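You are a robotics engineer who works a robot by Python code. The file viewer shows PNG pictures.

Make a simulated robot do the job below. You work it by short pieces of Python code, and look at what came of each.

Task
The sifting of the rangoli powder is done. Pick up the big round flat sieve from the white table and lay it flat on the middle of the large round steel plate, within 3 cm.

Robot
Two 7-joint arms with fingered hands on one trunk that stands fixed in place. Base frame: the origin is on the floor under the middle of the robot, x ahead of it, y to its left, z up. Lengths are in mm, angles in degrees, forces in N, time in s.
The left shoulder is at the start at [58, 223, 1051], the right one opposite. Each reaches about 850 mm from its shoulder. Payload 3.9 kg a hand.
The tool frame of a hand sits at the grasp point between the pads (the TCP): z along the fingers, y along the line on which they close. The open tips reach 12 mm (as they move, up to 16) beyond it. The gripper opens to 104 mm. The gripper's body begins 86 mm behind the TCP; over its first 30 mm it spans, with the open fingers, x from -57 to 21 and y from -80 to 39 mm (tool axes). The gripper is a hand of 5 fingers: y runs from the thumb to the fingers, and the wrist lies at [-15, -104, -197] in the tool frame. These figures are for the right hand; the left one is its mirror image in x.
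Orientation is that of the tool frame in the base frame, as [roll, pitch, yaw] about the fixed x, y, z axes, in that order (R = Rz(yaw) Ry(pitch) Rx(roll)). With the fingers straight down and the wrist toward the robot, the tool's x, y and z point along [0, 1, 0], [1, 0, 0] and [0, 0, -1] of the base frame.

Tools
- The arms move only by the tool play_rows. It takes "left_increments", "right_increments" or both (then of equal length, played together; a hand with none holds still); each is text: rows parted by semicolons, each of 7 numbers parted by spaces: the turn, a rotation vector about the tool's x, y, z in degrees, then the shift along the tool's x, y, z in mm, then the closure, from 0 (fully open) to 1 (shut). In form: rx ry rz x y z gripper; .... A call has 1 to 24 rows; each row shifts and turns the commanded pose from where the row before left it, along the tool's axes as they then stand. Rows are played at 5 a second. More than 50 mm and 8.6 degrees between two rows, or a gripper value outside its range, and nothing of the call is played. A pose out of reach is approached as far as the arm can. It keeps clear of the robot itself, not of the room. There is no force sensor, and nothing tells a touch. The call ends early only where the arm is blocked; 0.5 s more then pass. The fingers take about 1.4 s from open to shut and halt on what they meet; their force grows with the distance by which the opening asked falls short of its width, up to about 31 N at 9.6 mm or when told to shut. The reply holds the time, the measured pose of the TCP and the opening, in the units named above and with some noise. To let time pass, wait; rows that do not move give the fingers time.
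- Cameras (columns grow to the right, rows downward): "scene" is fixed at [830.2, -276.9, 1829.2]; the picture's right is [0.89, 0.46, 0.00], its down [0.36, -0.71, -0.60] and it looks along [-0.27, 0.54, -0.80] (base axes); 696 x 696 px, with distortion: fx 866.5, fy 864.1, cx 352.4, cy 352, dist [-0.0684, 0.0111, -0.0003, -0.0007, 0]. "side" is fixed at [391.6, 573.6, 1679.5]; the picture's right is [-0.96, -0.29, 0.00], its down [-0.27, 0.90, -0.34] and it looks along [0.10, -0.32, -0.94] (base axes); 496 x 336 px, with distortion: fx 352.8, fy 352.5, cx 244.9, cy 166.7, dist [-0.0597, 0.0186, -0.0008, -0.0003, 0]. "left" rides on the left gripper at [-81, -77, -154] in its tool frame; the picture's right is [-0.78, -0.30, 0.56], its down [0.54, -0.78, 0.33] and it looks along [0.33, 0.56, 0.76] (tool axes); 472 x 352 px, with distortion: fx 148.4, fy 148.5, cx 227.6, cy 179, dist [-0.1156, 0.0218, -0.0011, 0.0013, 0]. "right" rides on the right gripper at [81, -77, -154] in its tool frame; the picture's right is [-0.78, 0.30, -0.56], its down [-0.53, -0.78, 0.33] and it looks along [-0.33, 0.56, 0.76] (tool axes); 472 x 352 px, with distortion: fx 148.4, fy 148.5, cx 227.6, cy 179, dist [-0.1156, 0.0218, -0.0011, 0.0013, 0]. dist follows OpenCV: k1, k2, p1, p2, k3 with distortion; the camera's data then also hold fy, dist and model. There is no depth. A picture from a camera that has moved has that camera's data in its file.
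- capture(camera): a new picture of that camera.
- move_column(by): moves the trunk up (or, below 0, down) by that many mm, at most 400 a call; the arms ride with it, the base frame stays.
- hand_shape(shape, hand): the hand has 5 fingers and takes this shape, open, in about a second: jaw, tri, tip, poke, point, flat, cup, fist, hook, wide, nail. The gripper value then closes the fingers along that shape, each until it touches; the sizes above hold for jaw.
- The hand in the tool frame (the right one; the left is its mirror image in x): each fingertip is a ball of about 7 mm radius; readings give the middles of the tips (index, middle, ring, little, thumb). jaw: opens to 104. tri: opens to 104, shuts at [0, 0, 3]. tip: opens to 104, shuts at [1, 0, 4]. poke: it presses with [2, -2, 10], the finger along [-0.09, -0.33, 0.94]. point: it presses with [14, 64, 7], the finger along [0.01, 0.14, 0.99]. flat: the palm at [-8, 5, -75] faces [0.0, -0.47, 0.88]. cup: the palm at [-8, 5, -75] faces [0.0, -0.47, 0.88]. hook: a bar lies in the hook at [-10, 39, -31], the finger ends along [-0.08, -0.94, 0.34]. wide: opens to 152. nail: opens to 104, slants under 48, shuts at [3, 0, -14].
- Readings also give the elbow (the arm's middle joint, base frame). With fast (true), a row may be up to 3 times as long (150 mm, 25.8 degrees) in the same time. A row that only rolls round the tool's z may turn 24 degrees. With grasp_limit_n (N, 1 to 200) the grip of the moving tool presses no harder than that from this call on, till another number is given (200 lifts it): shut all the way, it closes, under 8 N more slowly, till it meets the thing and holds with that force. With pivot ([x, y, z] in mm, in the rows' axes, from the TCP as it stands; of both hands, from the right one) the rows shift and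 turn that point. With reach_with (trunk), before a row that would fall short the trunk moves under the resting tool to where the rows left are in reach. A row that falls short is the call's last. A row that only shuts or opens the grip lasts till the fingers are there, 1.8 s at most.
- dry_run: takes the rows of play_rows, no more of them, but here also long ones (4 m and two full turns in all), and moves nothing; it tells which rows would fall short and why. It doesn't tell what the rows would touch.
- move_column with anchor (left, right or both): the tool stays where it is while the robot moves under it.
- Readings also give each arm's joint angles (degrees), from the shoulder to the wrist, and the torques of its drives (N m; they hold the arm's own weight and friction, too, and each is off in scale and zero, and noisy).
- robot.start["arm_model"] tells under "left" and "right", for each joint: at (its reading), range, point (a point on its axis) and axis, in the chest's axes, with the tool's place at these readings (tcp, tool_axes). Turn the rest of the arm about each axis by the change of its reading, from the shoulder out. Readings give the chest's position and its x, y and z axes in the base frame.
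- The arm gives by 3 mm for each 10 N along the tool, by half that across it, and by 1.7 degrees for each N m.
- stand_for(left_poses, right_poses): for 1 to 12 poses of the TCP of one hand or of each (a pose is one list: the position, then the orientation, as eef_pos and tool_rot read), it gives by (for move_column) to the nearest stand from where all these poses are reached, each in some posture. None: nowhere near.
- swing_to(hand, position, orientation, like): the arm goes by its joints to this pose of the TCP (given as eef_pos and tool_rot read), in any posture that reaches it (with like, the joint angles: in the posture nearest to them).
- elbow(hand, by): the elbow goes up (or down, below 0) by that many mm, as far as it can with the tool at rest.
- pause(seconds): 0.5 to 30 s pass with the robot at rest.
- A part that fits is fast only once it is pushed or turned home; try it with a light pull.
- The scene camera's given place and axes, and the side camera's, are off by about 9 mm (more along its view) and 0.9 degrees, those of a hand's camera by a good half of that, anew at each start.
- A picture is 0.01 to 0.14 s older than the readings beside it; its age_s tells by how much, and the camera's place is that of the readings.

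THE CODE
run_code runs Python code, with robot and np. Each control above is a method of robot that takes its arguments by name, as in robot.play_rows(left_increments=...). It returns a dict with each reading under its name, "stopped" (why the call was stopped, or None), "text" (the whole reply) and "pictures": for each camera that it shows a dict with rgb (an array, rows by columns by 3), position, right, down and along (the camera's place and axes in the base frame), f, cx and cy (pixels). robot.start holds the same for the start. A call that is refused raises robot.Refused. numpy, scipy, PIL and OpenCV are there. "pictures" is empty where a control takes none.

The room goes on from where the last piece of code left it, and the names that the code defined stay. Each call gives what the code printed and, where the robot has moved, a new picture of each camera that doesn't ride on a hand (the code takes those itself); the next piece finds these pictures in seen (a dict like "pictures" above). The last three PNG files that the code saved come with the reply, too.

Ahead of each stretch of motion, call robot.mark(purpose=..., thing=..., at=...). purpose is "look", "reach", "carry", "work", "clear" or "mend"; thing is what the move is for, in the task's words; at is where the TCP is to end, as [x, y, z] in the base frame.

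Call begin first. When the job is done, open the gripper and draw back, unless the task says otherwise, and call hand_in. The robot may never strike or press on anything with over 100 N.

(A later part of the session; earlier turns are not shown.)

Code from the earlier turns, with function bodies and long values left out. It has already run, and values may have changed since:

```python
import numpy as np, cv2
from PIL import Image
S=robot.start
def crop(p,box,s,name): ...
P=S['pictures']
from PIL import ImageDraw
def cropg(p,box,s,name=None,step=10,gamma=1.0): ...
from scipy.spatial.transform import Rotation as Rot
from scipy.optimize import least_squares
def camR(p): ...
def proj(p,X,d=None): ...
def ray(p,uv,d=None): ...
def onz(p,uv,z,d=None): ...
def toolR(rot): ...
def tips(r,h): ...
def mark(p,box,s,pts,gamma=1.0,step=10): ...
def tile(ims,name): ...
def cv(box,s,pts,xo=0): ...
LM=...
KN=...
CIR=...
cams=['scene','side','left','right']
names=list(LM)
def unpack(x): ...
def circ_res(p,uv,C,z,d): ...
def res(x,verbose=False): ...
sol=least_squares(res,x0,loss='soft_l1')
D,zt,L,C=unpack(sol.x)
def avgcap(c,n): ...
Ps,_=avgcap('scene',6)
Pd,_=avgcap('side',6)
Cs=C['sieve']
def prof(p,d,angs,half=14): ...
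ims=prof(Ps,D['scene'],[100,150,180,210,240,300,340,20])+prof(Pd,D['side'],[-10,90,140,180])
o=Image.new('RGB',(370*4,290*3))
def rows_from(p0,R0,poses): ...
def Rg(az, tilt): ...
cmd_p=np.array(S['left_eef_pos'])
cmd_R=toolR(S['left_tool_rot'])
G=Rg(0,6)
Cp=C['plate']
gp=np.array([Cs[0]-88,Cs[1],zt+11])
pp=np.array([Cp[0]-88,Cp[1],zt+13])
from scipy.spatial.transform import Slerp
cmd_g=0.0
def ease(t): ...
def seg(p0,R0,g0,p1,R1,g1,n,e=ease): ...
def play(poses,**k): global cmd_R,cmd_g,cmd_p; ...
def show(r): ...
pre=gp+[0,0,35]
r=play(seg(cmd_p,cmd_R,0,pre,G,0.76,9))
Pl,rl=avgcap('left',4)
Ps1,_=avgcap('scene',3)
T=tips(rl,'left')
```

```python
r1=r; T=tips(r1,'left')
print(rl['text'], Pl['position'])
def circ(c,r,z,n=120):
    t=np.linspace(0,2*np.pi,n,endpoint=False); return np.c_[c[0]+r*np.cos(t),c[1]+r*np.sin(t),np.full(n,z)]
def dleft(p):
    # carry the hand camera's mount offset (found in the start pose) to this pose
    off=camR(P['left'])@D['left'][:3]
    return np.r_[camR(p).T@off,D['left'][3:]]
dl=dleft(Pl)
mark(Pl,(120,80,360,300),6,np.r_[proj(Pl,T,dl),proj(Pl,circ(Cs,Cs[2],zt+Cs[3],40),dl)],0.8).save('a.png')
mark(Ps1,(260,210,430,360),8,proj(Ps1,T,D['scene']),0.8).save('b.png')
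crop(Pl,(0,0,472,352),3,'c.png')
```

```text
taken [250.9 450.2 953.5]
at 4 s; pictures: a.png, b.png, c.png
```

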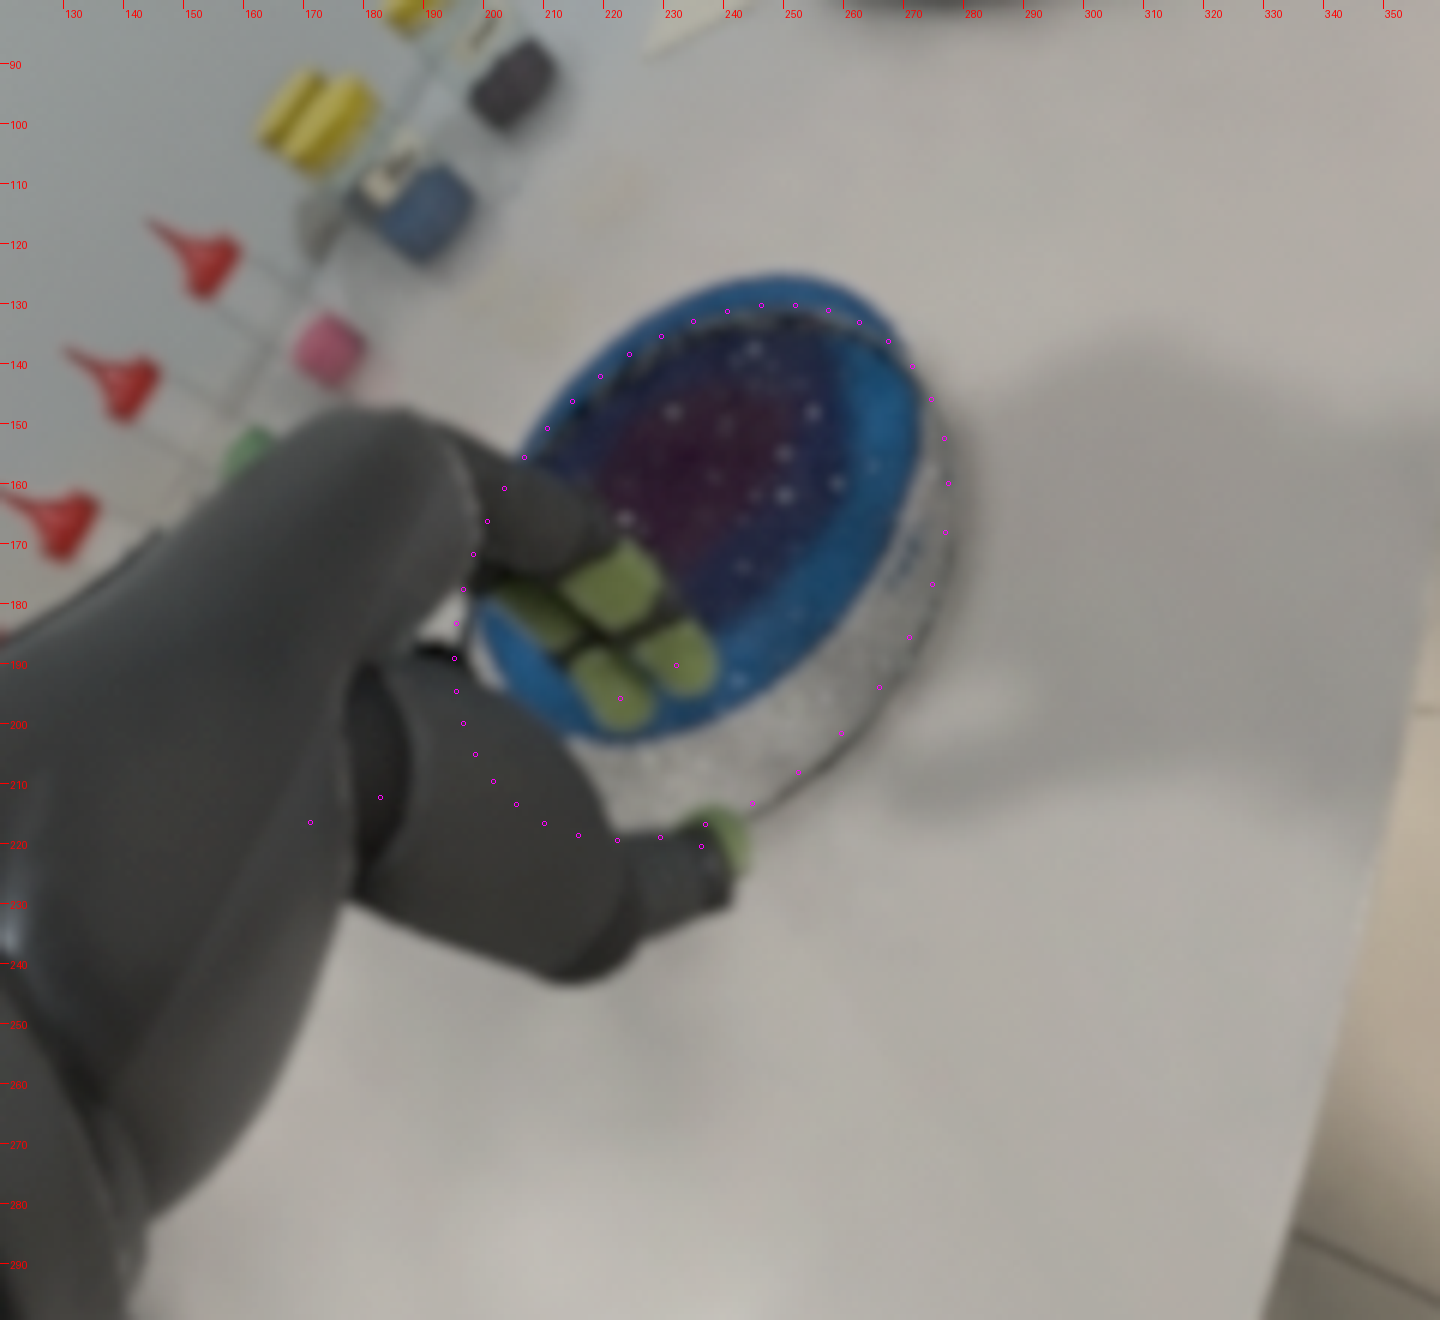

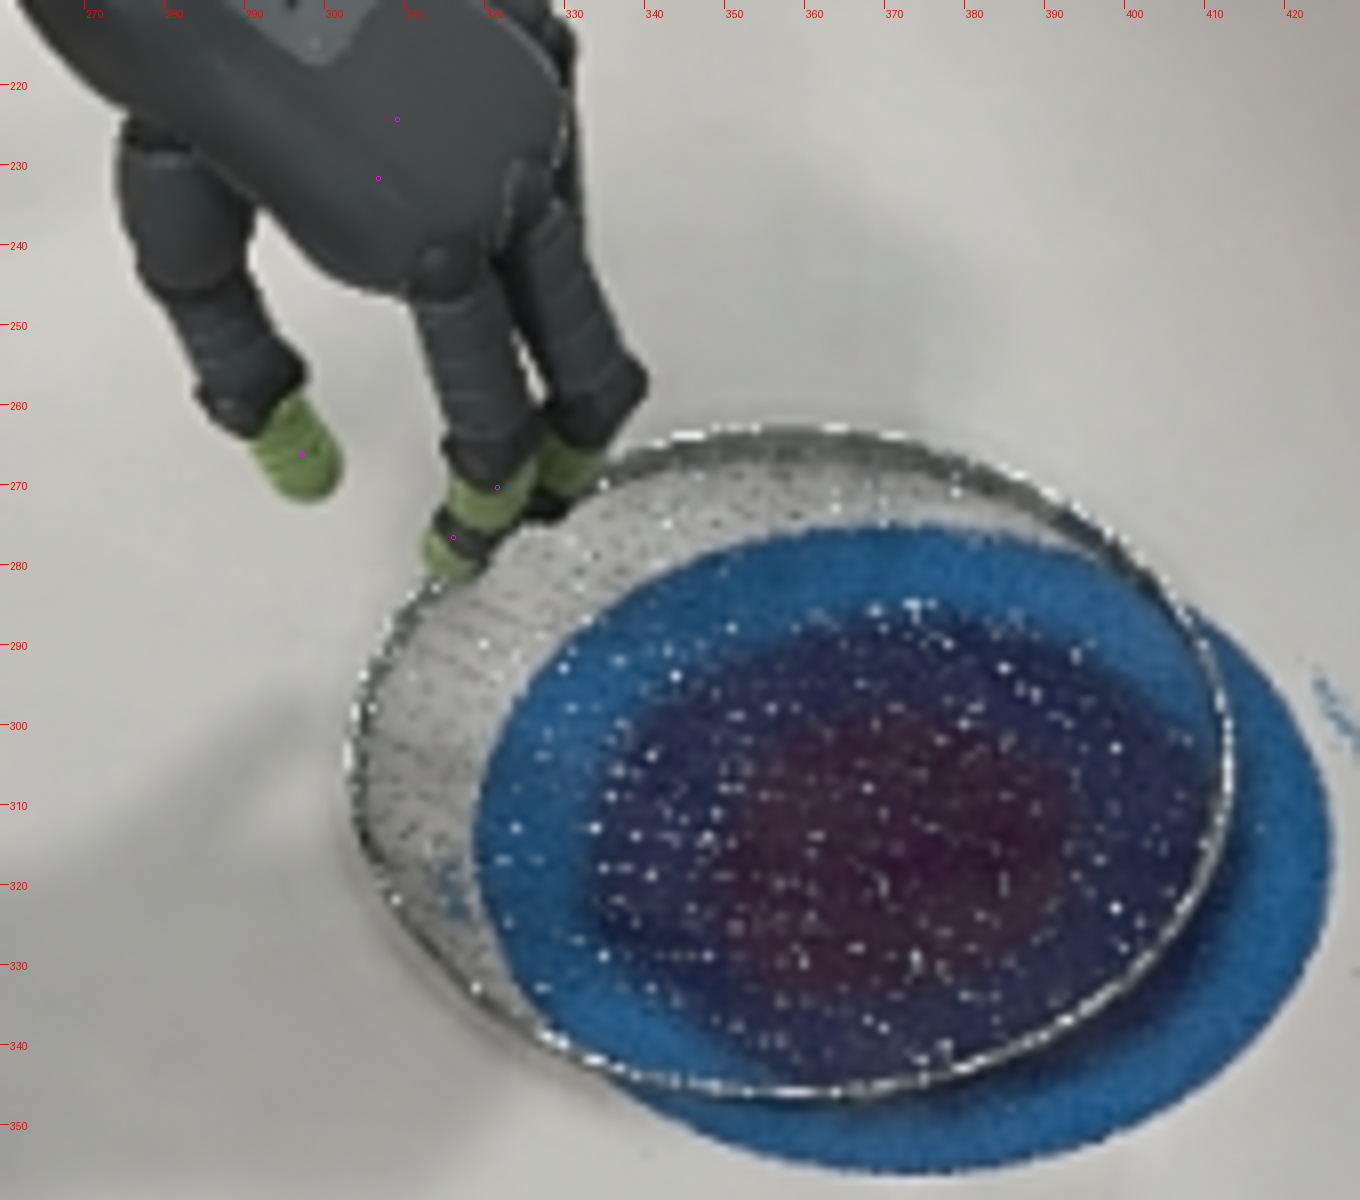

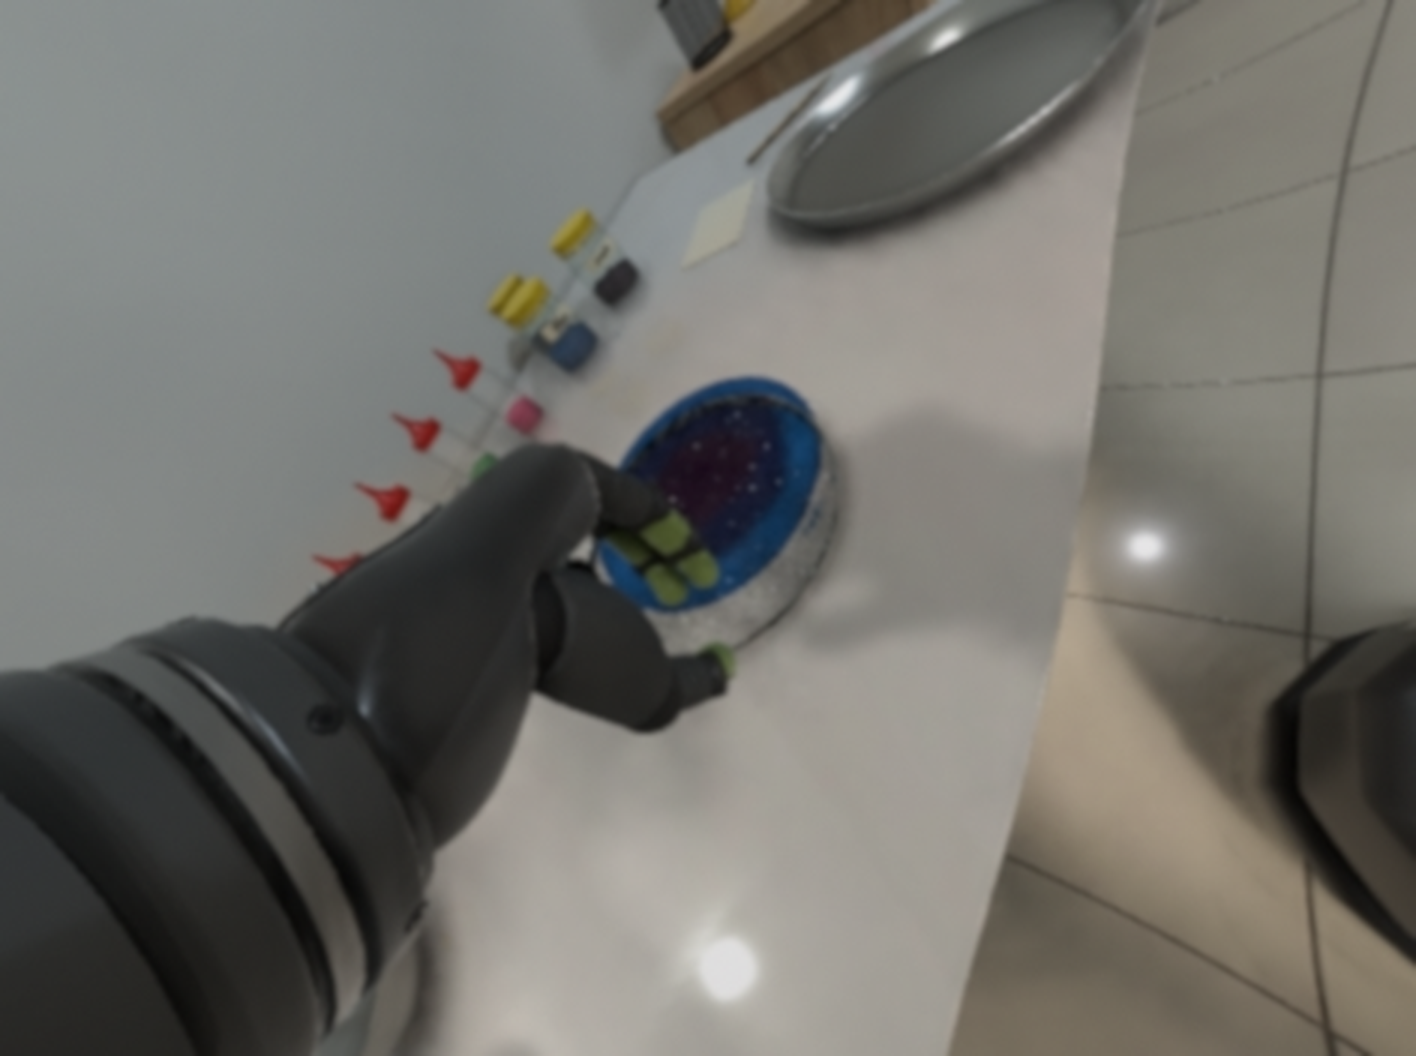

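```python
P['left2']=Pl; P['scene2']=Ps1
b2=((120,80),6)
CIR['disc']['left2']=cv(*b2,[(780,273),(700,290),(620,340),(550,415),(860,298),(922,420),(905,520),(850,610),(780,682),(700,728),(620,745),(540,712),(485,640)])
CIR['sieve']['left2']=cv(*b2,[(760,812),(830,755),(890,675),(935,590),(950,490),(930,400),(860,328),(780,312),(690,330),(610,378),(465,640)])
LM['sp2'][1]['left2']=cv(*b2,(905,558))
LM['p1'][1]['left2']=cv(*b2,(644,62))
LM['pe1'][1]['left2']=cv((0,0),3,(750,161))
LM['p3'][1]['left2']=cv((0,0),3,(754,182))
KN+=[('left2',T[0],cv(*b2,(686,664))),('left2',T[1],cv(*b2,(623,698))),('left2',T[4],cv(*b2,(711,846))),
     ('scene',T[4],cv((260,210),8,(307,467))),('scene',T[0],cv((260,210),8,(454,549)))]
def unpack(x):
    D={c:x[6*i:6*i+6] for i,c in enumerate(cams)}
    zt=x[24]; L=x[25:25+2*len(names)].reshape(-1,2); C=x[25+2*len(names):-6].reshape(-1,4)
    D['left2']=np.r_[camR(Pl).T@camR(P['left'])@D['left'][:3],D['left'][3:]]+x[-6:]
    return D,zt,L,dict(zip(CIR,C))
def res2(x): return np.r_[res(x),x[-6:-3]/0.8,x[-3:]/0.2]
sol2=least_squares(res2,np.r_[sol.x,np.zeros(6)],loss='soft_l1')
D,zt,L,C=unpack(sol2.x); sd=np.sqrt(np.diag(np.linalg.inv(sol2.jac.T@sol2.jac)))
print(D,zt,sd[24],C,sol2.x[-6:]); print(np.abs(res2(sol2.x)).max())
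Cs=C['sieve']; Cp=C['plate']
```

```text
{'scene': array([ -0.83, -11.45,   2.13,  -0.4 ,  -0.45,  -0.46]), 'side': array([  2.5 ,  -0.88, -17.29,  -0.02,   0.43,   0.02]), 'left': array([ 1.01,  4.77,  0.42,  0.34,  0.04, -0.31]), 'right': array([-5.32,  6.94,  7.62, -0.11,  0.27,  0.17]), 'left2': array([ 1.03,  4.95,  0.95,  0.35,  0.21, -0.36])} 759.5940699580358 1.1846464305355275 {'disc': array([460.09, 529.76,  86.09,  -0.07]), 'sieve': array([431.68, 535.53,  88.83,   6.48]), 'plate': array([638.86, 244.2 , 123.32,  19.  ])} [ 0.05  0.18  0.44  0.    0.17 -0.05]
3.4162818191880717
at 4 s; pictures: none, as the robot has not moved
```

```python
gp=np.array([344.3,536.8,772.0])
robot.mark(purpose='reach',thing='big round flat sieve',at=[344.0,535.0,772.0])
r2=play(seg(cmd_p,cmd_R,cmd_g,gp,G,0.83,5,e=lambda t:1-(1-t)**2))
def look(r,tag=''):
    global Pl2,Ps2
    Pl2,_=avgcap('left',3); Ps2,_=avgcap('scene',3); T=tips(r,'left')
    mark(Pl2,(170,120,310,260),9,proj(Pl2,T[[0,1,4]],dleft(Pl2)),0.8).save('a.png')
    mark(Ps2,(280,240,430,360),9,proj(Ps2,T[[0,1,4]],D['scene']),0.8).save('b.png')
look(r2)
```

```text
stopped None t 5.7
cmd [344.3 536.8 772. ] meas [343.1, 534.0, 775.8] [174.2, 0.1, 89.8] w 17.2
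tips tool [[-9.3, 15.7, 3.3], [9.1, 16.0, 4.0], [25.6, -7.3, -55.6], [36.0, -8.4, -62.4], [0.0, -16.4, 2.8]]
tips base [[359.0, 524.6, 774.1], [359.5, 543.0, 773.4], [330.3, 559.7, 830.3], [328.6, 570.2, 837.0], [327.1, 534.0, 771.4]]
q [-7.9, 35.6, 53.6, 114.9, 60.9, -84.9, -20.5] tau [1.85, 9.83, 5.5, 3.5, 0.34, 0.93, 0.16] elbow [-6.3, 427.0, 802.9] chest [18.5, 3.1, 1056.6]
at 6 s; pictures: scene, side, a.png, b.png
```

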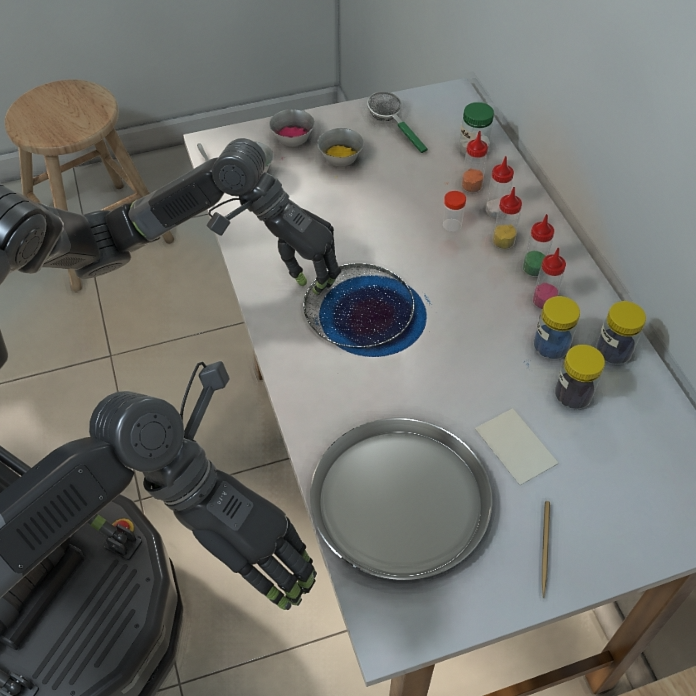

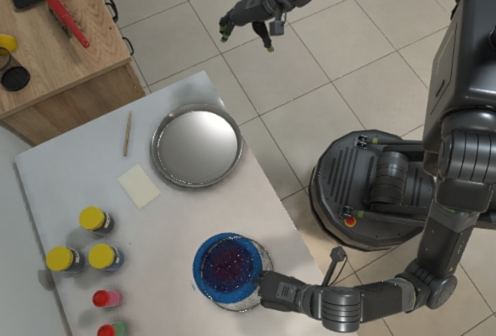

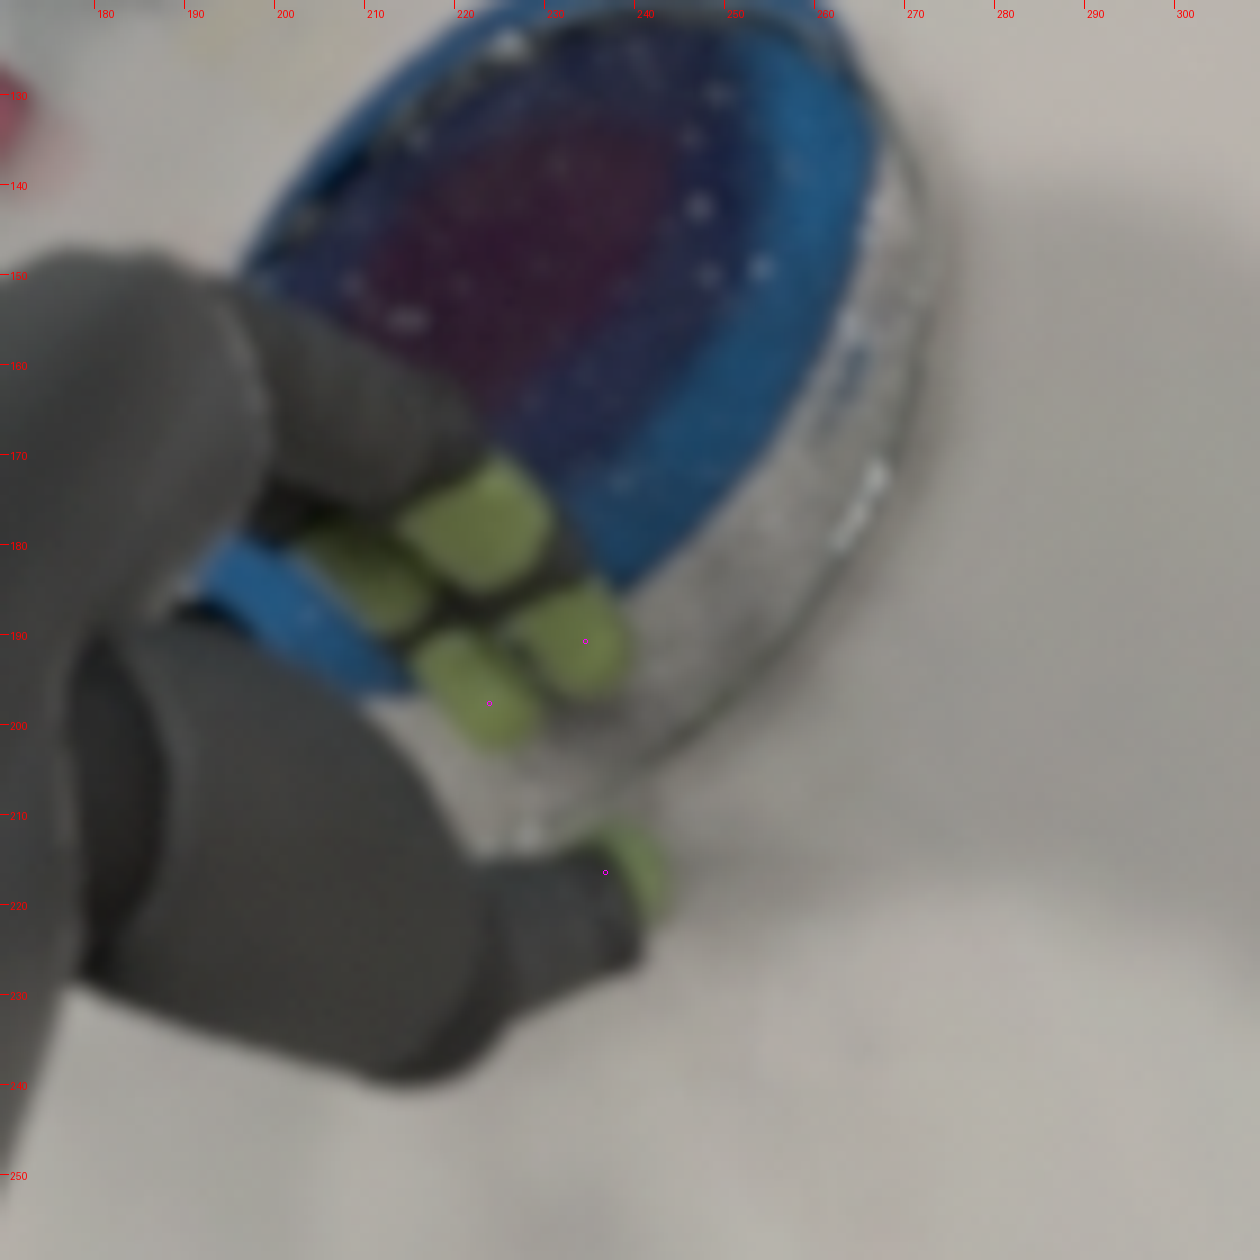

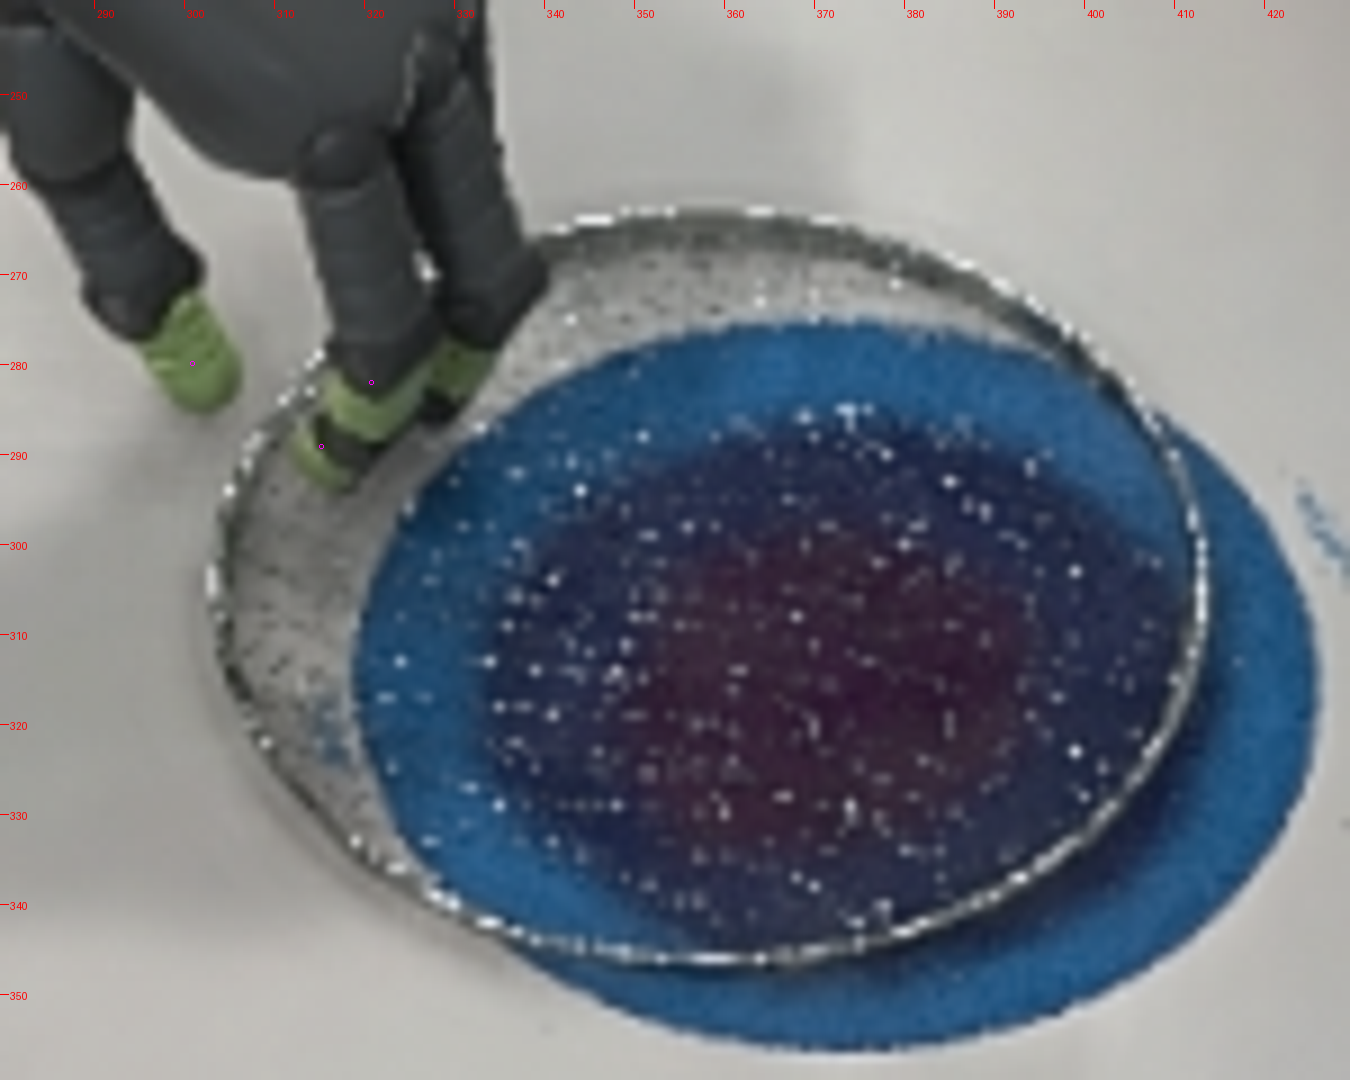

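```python
camoff=toolR(S['left_tool_rot']).T@(P['left']['position']-np.array(S['left_eef_pos']))
camrot=camR(P['left'])@toolR(S['left_tool_rot'])
def tcp_from(p):
    R=camR(p).T@camrot
    return np.array(p['position'])-R@camoff, Rot.from_matrix(R).as_euler('xyz',degrees=True)
print(camoff, tcp_from(Pl))
for i in range(4): print(tcp_from(robot.capture(camera='left')['pictures']['left']))
print(r2['text'])
```

```text
[ -81.77  -77.11 -155.77] (array([343.3 , 531.56, 806.06]), array([174.22,   0.16,  90.  ]))
(array([343.52, 535.53, 772.89]), array([174.25,   0.17,  90.01]))
(array([343.52, 535.53, 772.89]), array([174.25,   0.17,  90.01]))
(array([343.52, 535.53, 772.89]), array([174.25,   0.17,  90.01]))
(array([343.52, 535.53, 772.89]), array([174.25,   0.17,  90.01]))
clock: 5.7
left_eef_pos: [343.1, 534.0, 775.8]
left_tool_rot: [174.2, 0.1, 89.8]
left_width: 17.2
left_shape: tri
left_fingertips: [[-9.3, 15.7, 3.3], [9.1, 16.0, 4.0], [25.6, -7.3, -55.6], [36.0, -8.4, -62.4], [0.0, -16.4, 2.8]]
left_joint angles: [-7.9, 35.6, 53.6, 114.9, 60.9, -84.9, -20.5]
left_joint torques: [1.85, 9.83, 5.5, 3.5, 0.34, 0.93, 0.16]
left_elbow: [-6.3, 427.0, 802.9]
right_eef_pos: [562.8, 20.5, 954.4]
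right_tool_rot: [-180.0, 0.2, 90.0]
right_width: 103.6
right_shape: jaw
right_fingertips: [[5.4, 58.2, 2.2], [-10.7, 60.0, 3.5], [-28.7, 59.3, -0.3], [-43.5, 56.2, -18.6], [0.1, -58.7, 1.7]]
right_joint angles: [117.2, 14.4, -94.2, 90.6, -108.9, 81.5, -101.7]
right_joint torques: [24.55, 0.79, 7.17, -1.66, -0.73, -0.35, -0.15]
right_elbow: [367.9, -285.6, 1146.9]
left joints allow a turn about the tool's z of: [180.0, -270.0]
trunk travel left (down, up): [-175.0, 216.0]
chest position: [18.5, 3.1, 1056.6]
chest axes: [[0.9859, -0.0003, -0.1675], [0.0, 1.0, -0.0019], [0.1675, 0.0019, 0.9859]]
at 6 s; pictures: none, as the robot has not moved
```

```python
AM=S['arm_model']['left']
def fk(r):
    q=np.array(r['left_joint angles'])-np.array(AM['at']); Rc=np.array(r['chest axes']).T; pc=np.array(r['chest position'])
    R=np.eye(3); t=np.zeros(3); pts=[]; axs=[]
    for i in range(7):
        p=R@np.array(AM['point'][i])+t; a=R@np.array(AM['axis'][i]); pts.append(Rc@p+pc); axs.append(Rc@a)
        Q=Rot.from_rotvec(a/np.linalg.norm(a)*np.radians(q[i])).as_matrix()
        R=Q@R; t=Q@(t-p)+p
    tcp=Rc@(R@np.array(AM['tcp'])+t)+pc
    J=np.array([np.cross(a,tcp-p) for a,p in zip(axs,pts)])/1000
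    return tcp,J
for rr in (S,r1,r2):
    tcp,J=fk(rr); print(tcp,rr['left_eef_pos'],'dtau per 10N up',-10*J[:,2],'tau',rr['left_joint torques'])
```

```text
[405.72 445.28 957.32] [408.5, 446.5, 954.3] dtau per 10N up [-3.49 -2.2  -3.23 -0.34  0.23 -1.03 -0.09] tau [6.21, 11.97, 6.23, -0.22, -0.17, 0.89, 0.19]
[341.24 531.04 810.05] [343.5, 531.4, 807.5] dtau per 10N up [-2.85 -2.95 -2.45 -2.13 -0.46 -1.16 -0.1 ] tau [2.6, 11.2, 4.69, 3.4, 0.26, 0.77, 0.2]
[341.22 534.34 777.27] [343.1, 534.0, 775.8] dtau per 10N up [-2.85 -2.96 -2.42 -2.4  -0.54 -1.13 -0.1 ] tau [1.85, 9.83, 5.5, 3.5, 0.34, 0.93, 0.16]
at 6 s; pictures: none, as the robot has not moved
```

```python
r3=play(seg(cmd_p,cmd_R,cmd_g,cmd_p+[0.4,0.3,-4.2],G,cmd_g,2,e=lambda t:1-(1-t)**2))
print(fk(r3)[0]); look(r3); print(tcp_from(Pl2))
```

```text
stopped None t 6.4
cmd [344.7 537.1 767.8] meas [343.7, 535.4, 772.8] [174.2, 0.1, 89.9] w 18.6
tips tool [[-9.3, 15.7, 3.3], [9.1, 16.0, 4.0], [25.6, -7.3, -55.6], [36.0, -8.4, -62.4], [-0.3, -16.5, 2.3]]
tips base [[359.6, 526.1, 771.1], [360.0, 544.5, 770.4], [330.9, 561.1, 827.3], [329.1, 571.5, 834.0], [327.5, 535.1, 768.8]]
q [-7.8, 35.7, 53.3, 114.4, 60.9, -84.6, -20.7] tau [1.69, 8.81, 3.6, 1.12, -0.13, 0.41, 0.11] elbow [-6.3, 427.0, 802.9] chest [19.1, 1.2, 1056.7]
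[343.3  533.65 776.32]
(array([344.13, 535.94, 771.68]), array([174.22,   0.08,  89.99]))
at 6 s; pictures: scene, side, a.png, b.png
```

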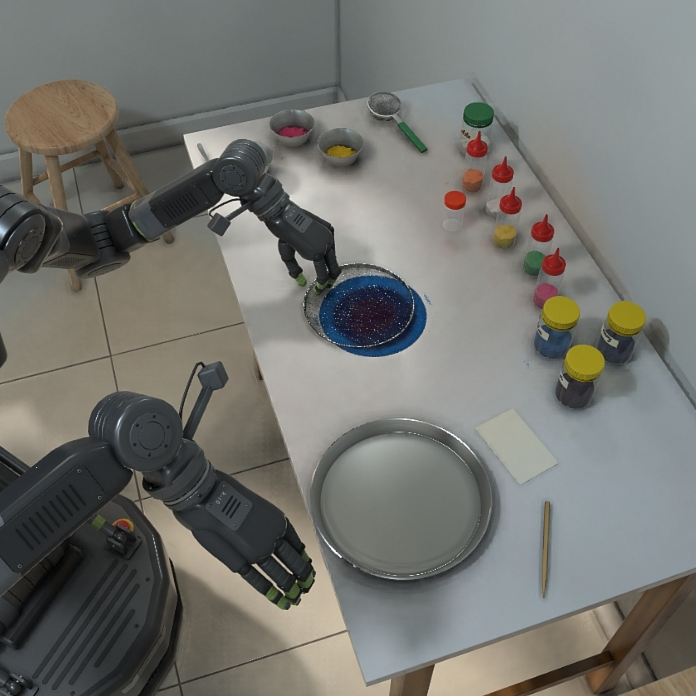

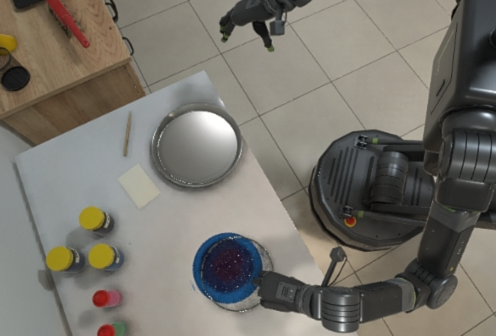

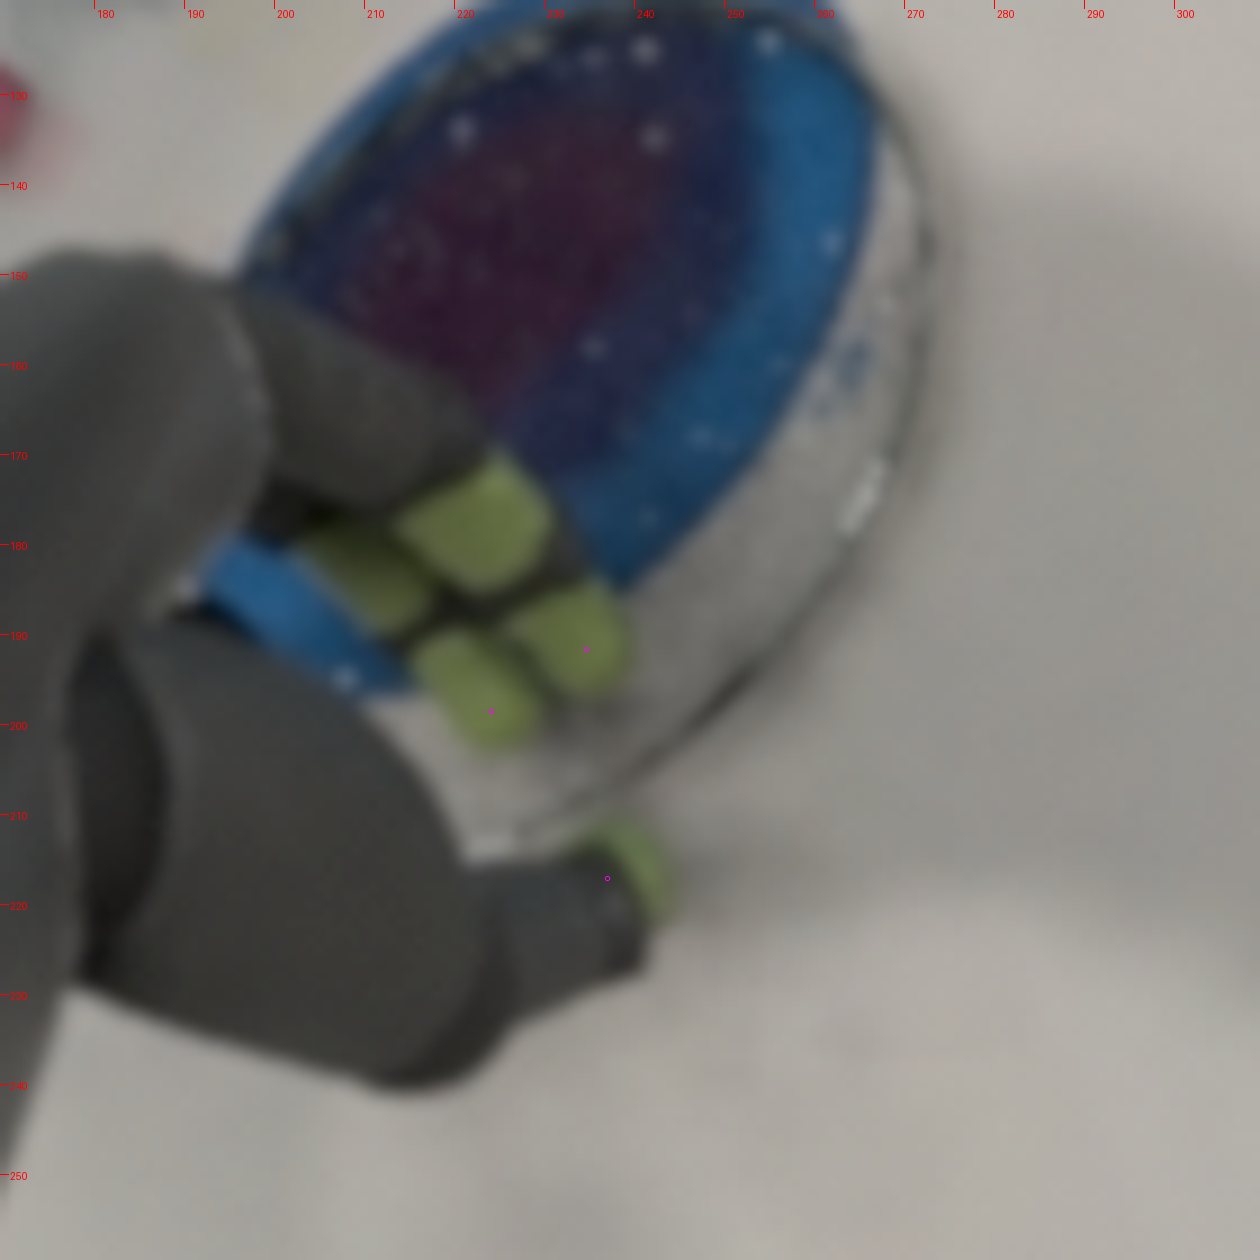

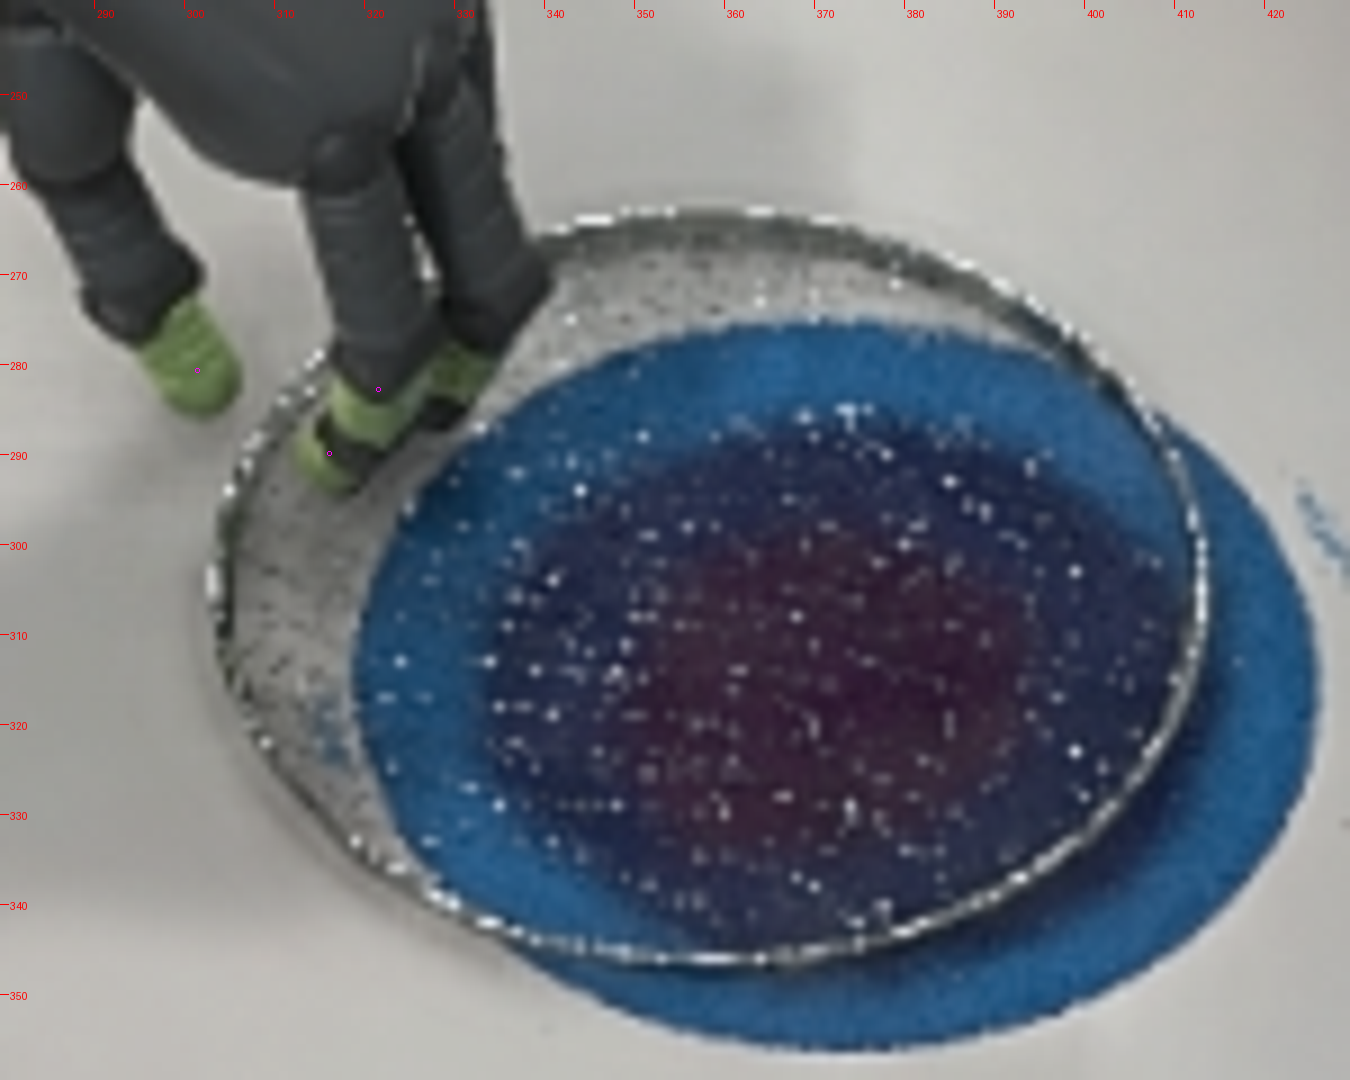

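```python
r4=play([(cmd_p,G,1.0),(cmd_p,G,1.0)])
look(r4); print(tcp_from(Pl2))
```

```text
stopped None t 8.0
cmd [344.7 537.1 767.8] meas [344.8, 535.4, 774.7] [174.0, 0.0, 89.9] w 0.0
tips tool [[-8.6, 0.9, 3.1], [8.3, 1.7, 4.1], [25.3, -7.1, -57.6], [37.4, -8.2, -63.2], [0.5, -7.7, 3.3]]
tips base [[346.0, 526.8, 771.7], [346.9, 543.7, 770.8], [331.8, 560.7, 831.2], [330.1, 572.8, 836.7], [337.5, 535.9, 770.6]]
q [-7.8, 35.6, 53.3, 114.4, 60.8, -84.4, -20.9] tau [0.77, 8.04, 3.26, 2.36, -0.13, 0.04, 0.16] elbow [-8.9, 427.5, 799.4] chest [19.4, 1.3, 1056.6]
(array([345.56, 534.71, 771.77]), array([174.03,   0.09,  90.1 ]))
at 8 s; pictures: scene, side, a.png, b.png
```

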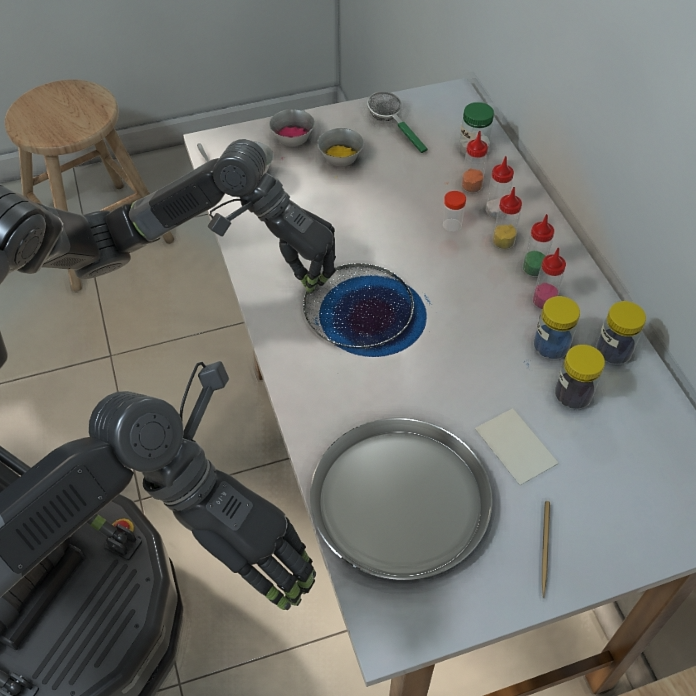

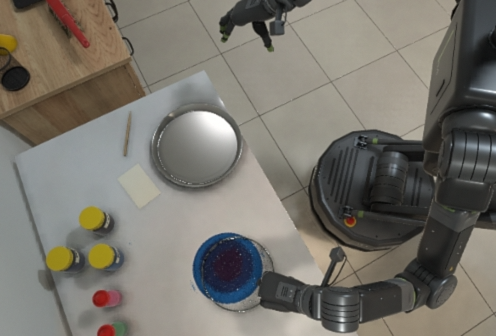

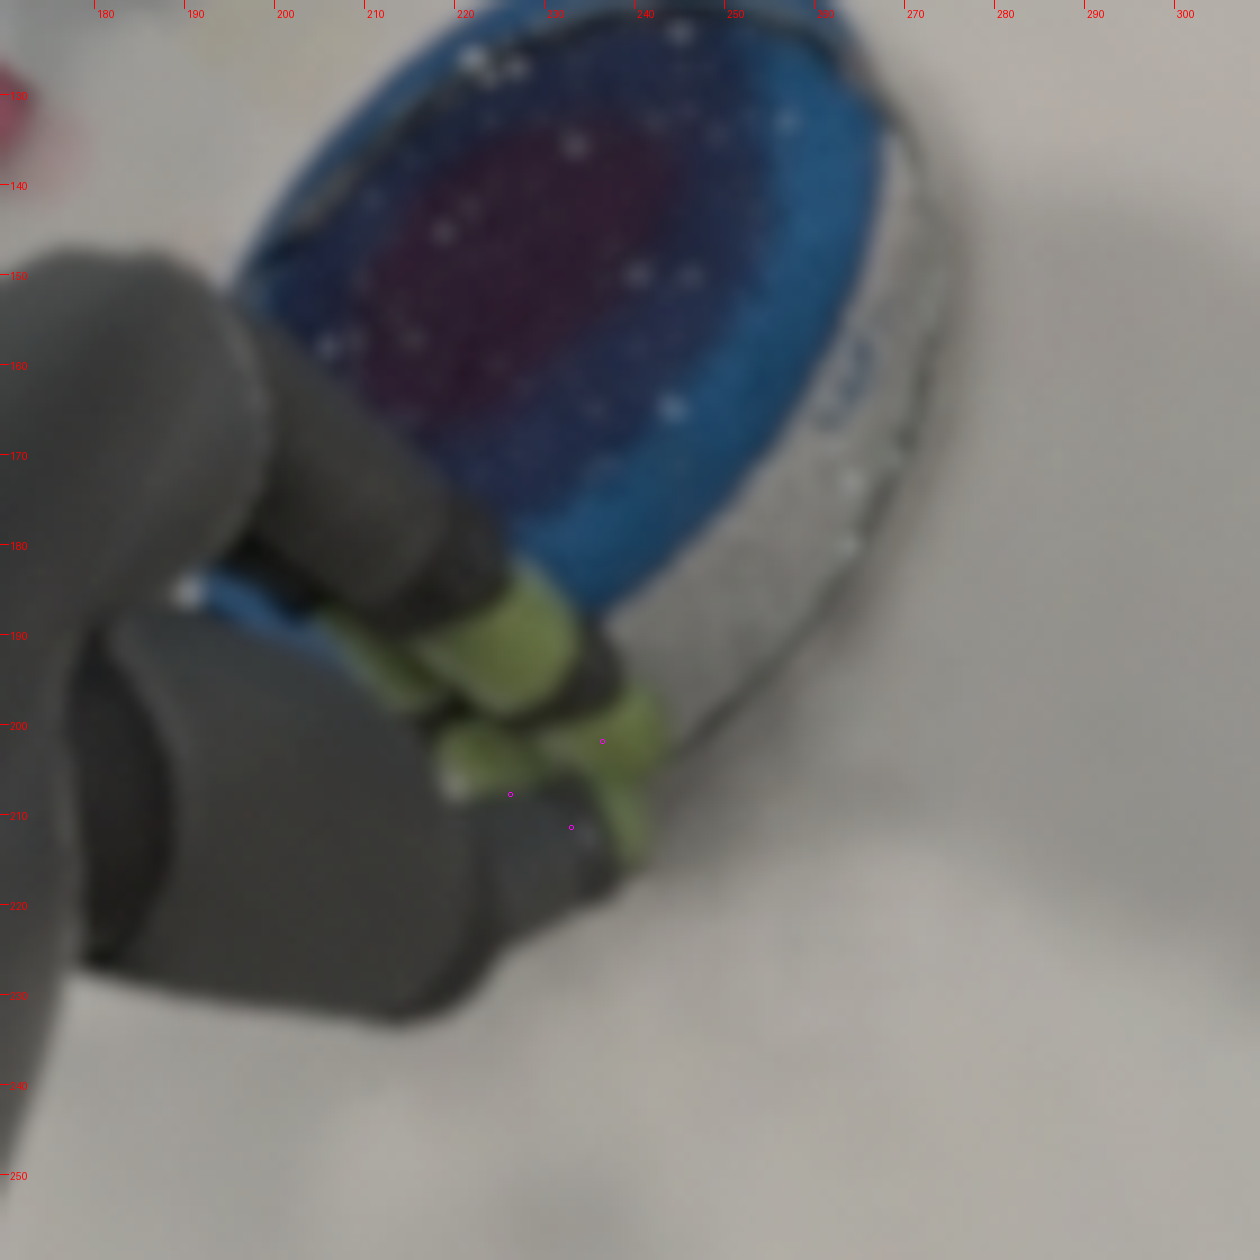

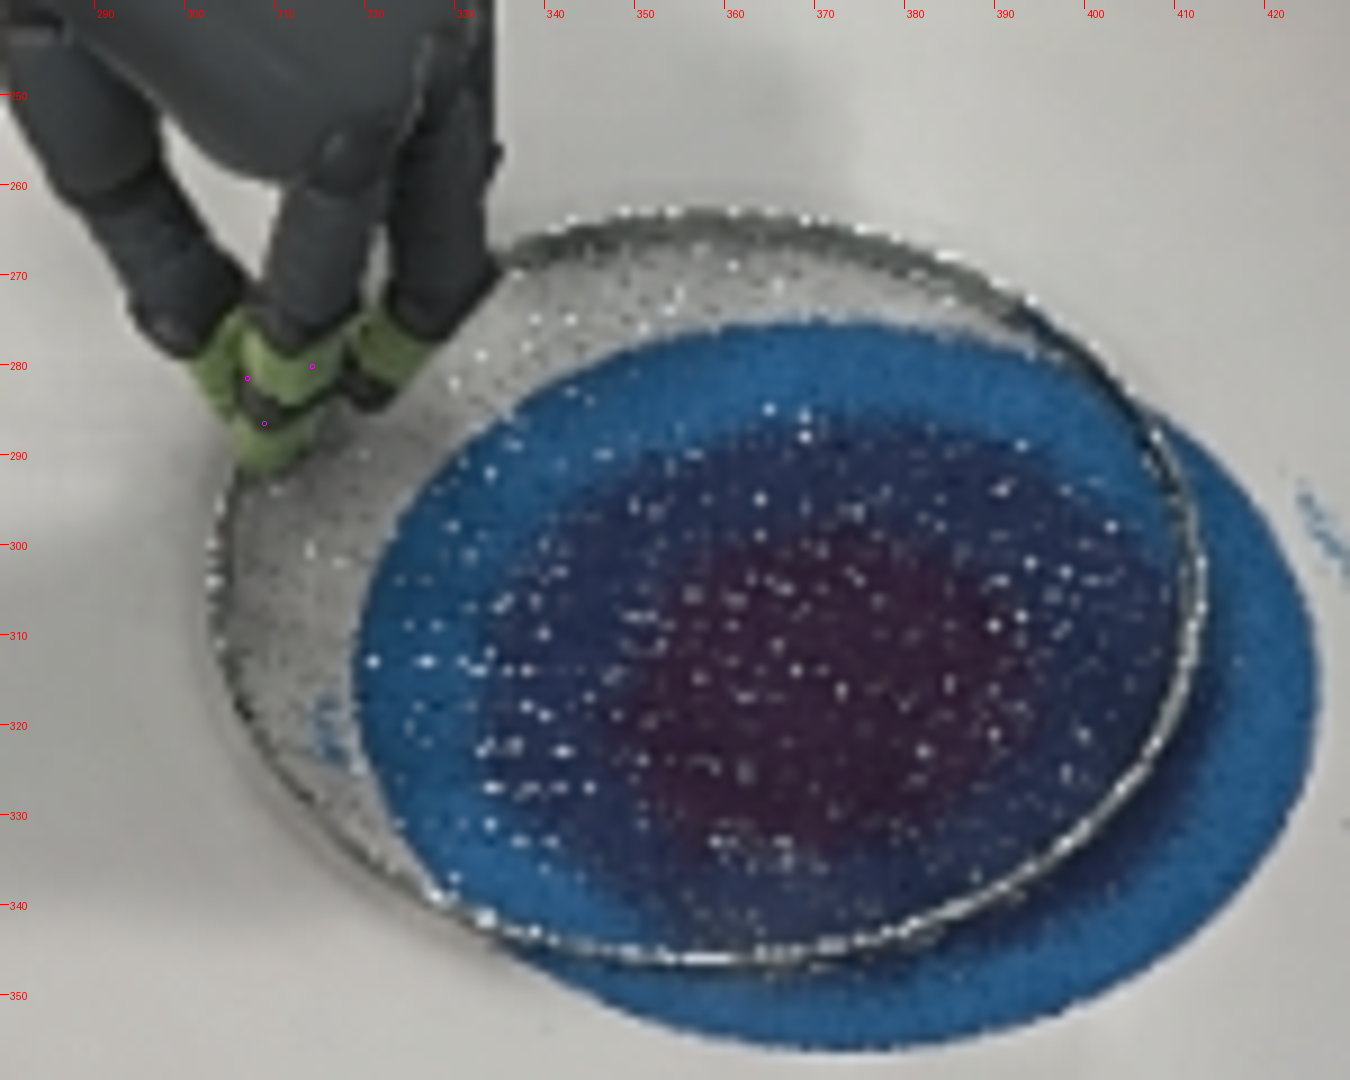

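```python
robot.mark(purpose='carry',thing='big round flat sieve',at=[float(Cp[0]-88),float(Cp[1]),775.0])
r5=play(seg(cmd_p,cmd_R,1,cmd_p+[0,0,22],G,1,5))
look(r5); print(tcp_from(Pl2))
```

```text
stopped None t 9.4
cmd [344.7 537.1 789.8] meas [344.2, 535.4, 793.2] [174.0, 0.1, 89.9] w 0.0
tips tool [[-9.3, 3.1, 3.7], [8.9, 1.9, 3.1], [24.3, -5.6, -60.6], [36.5, -7.5, -64.5], [-0.2, -3.8, 1.8]]
tips base [[347.7, 526.1, 789.9], [346.4, 544.3, 790.3], [332.3, 559.8, 852.8], [330.1, 572.0, 856.5], [340.6, 535.2, 791.0]]
q [-7.4, 37.6, 54.8, 115.6, 62.3, -86.9, -18.8] tau [2.54, 10.24, 5.08, 2.81, 0.28, 0.91, 0.27] elbow [-0.8, 437.2, 812.7] chest [18.8, 1.6, 1056.6]
(array([342.61, 536.11, 791.9 ]), array([174.03,   0.14,  90.06]))
at 9 s; pictures: scene, side, a.png, b.png
```

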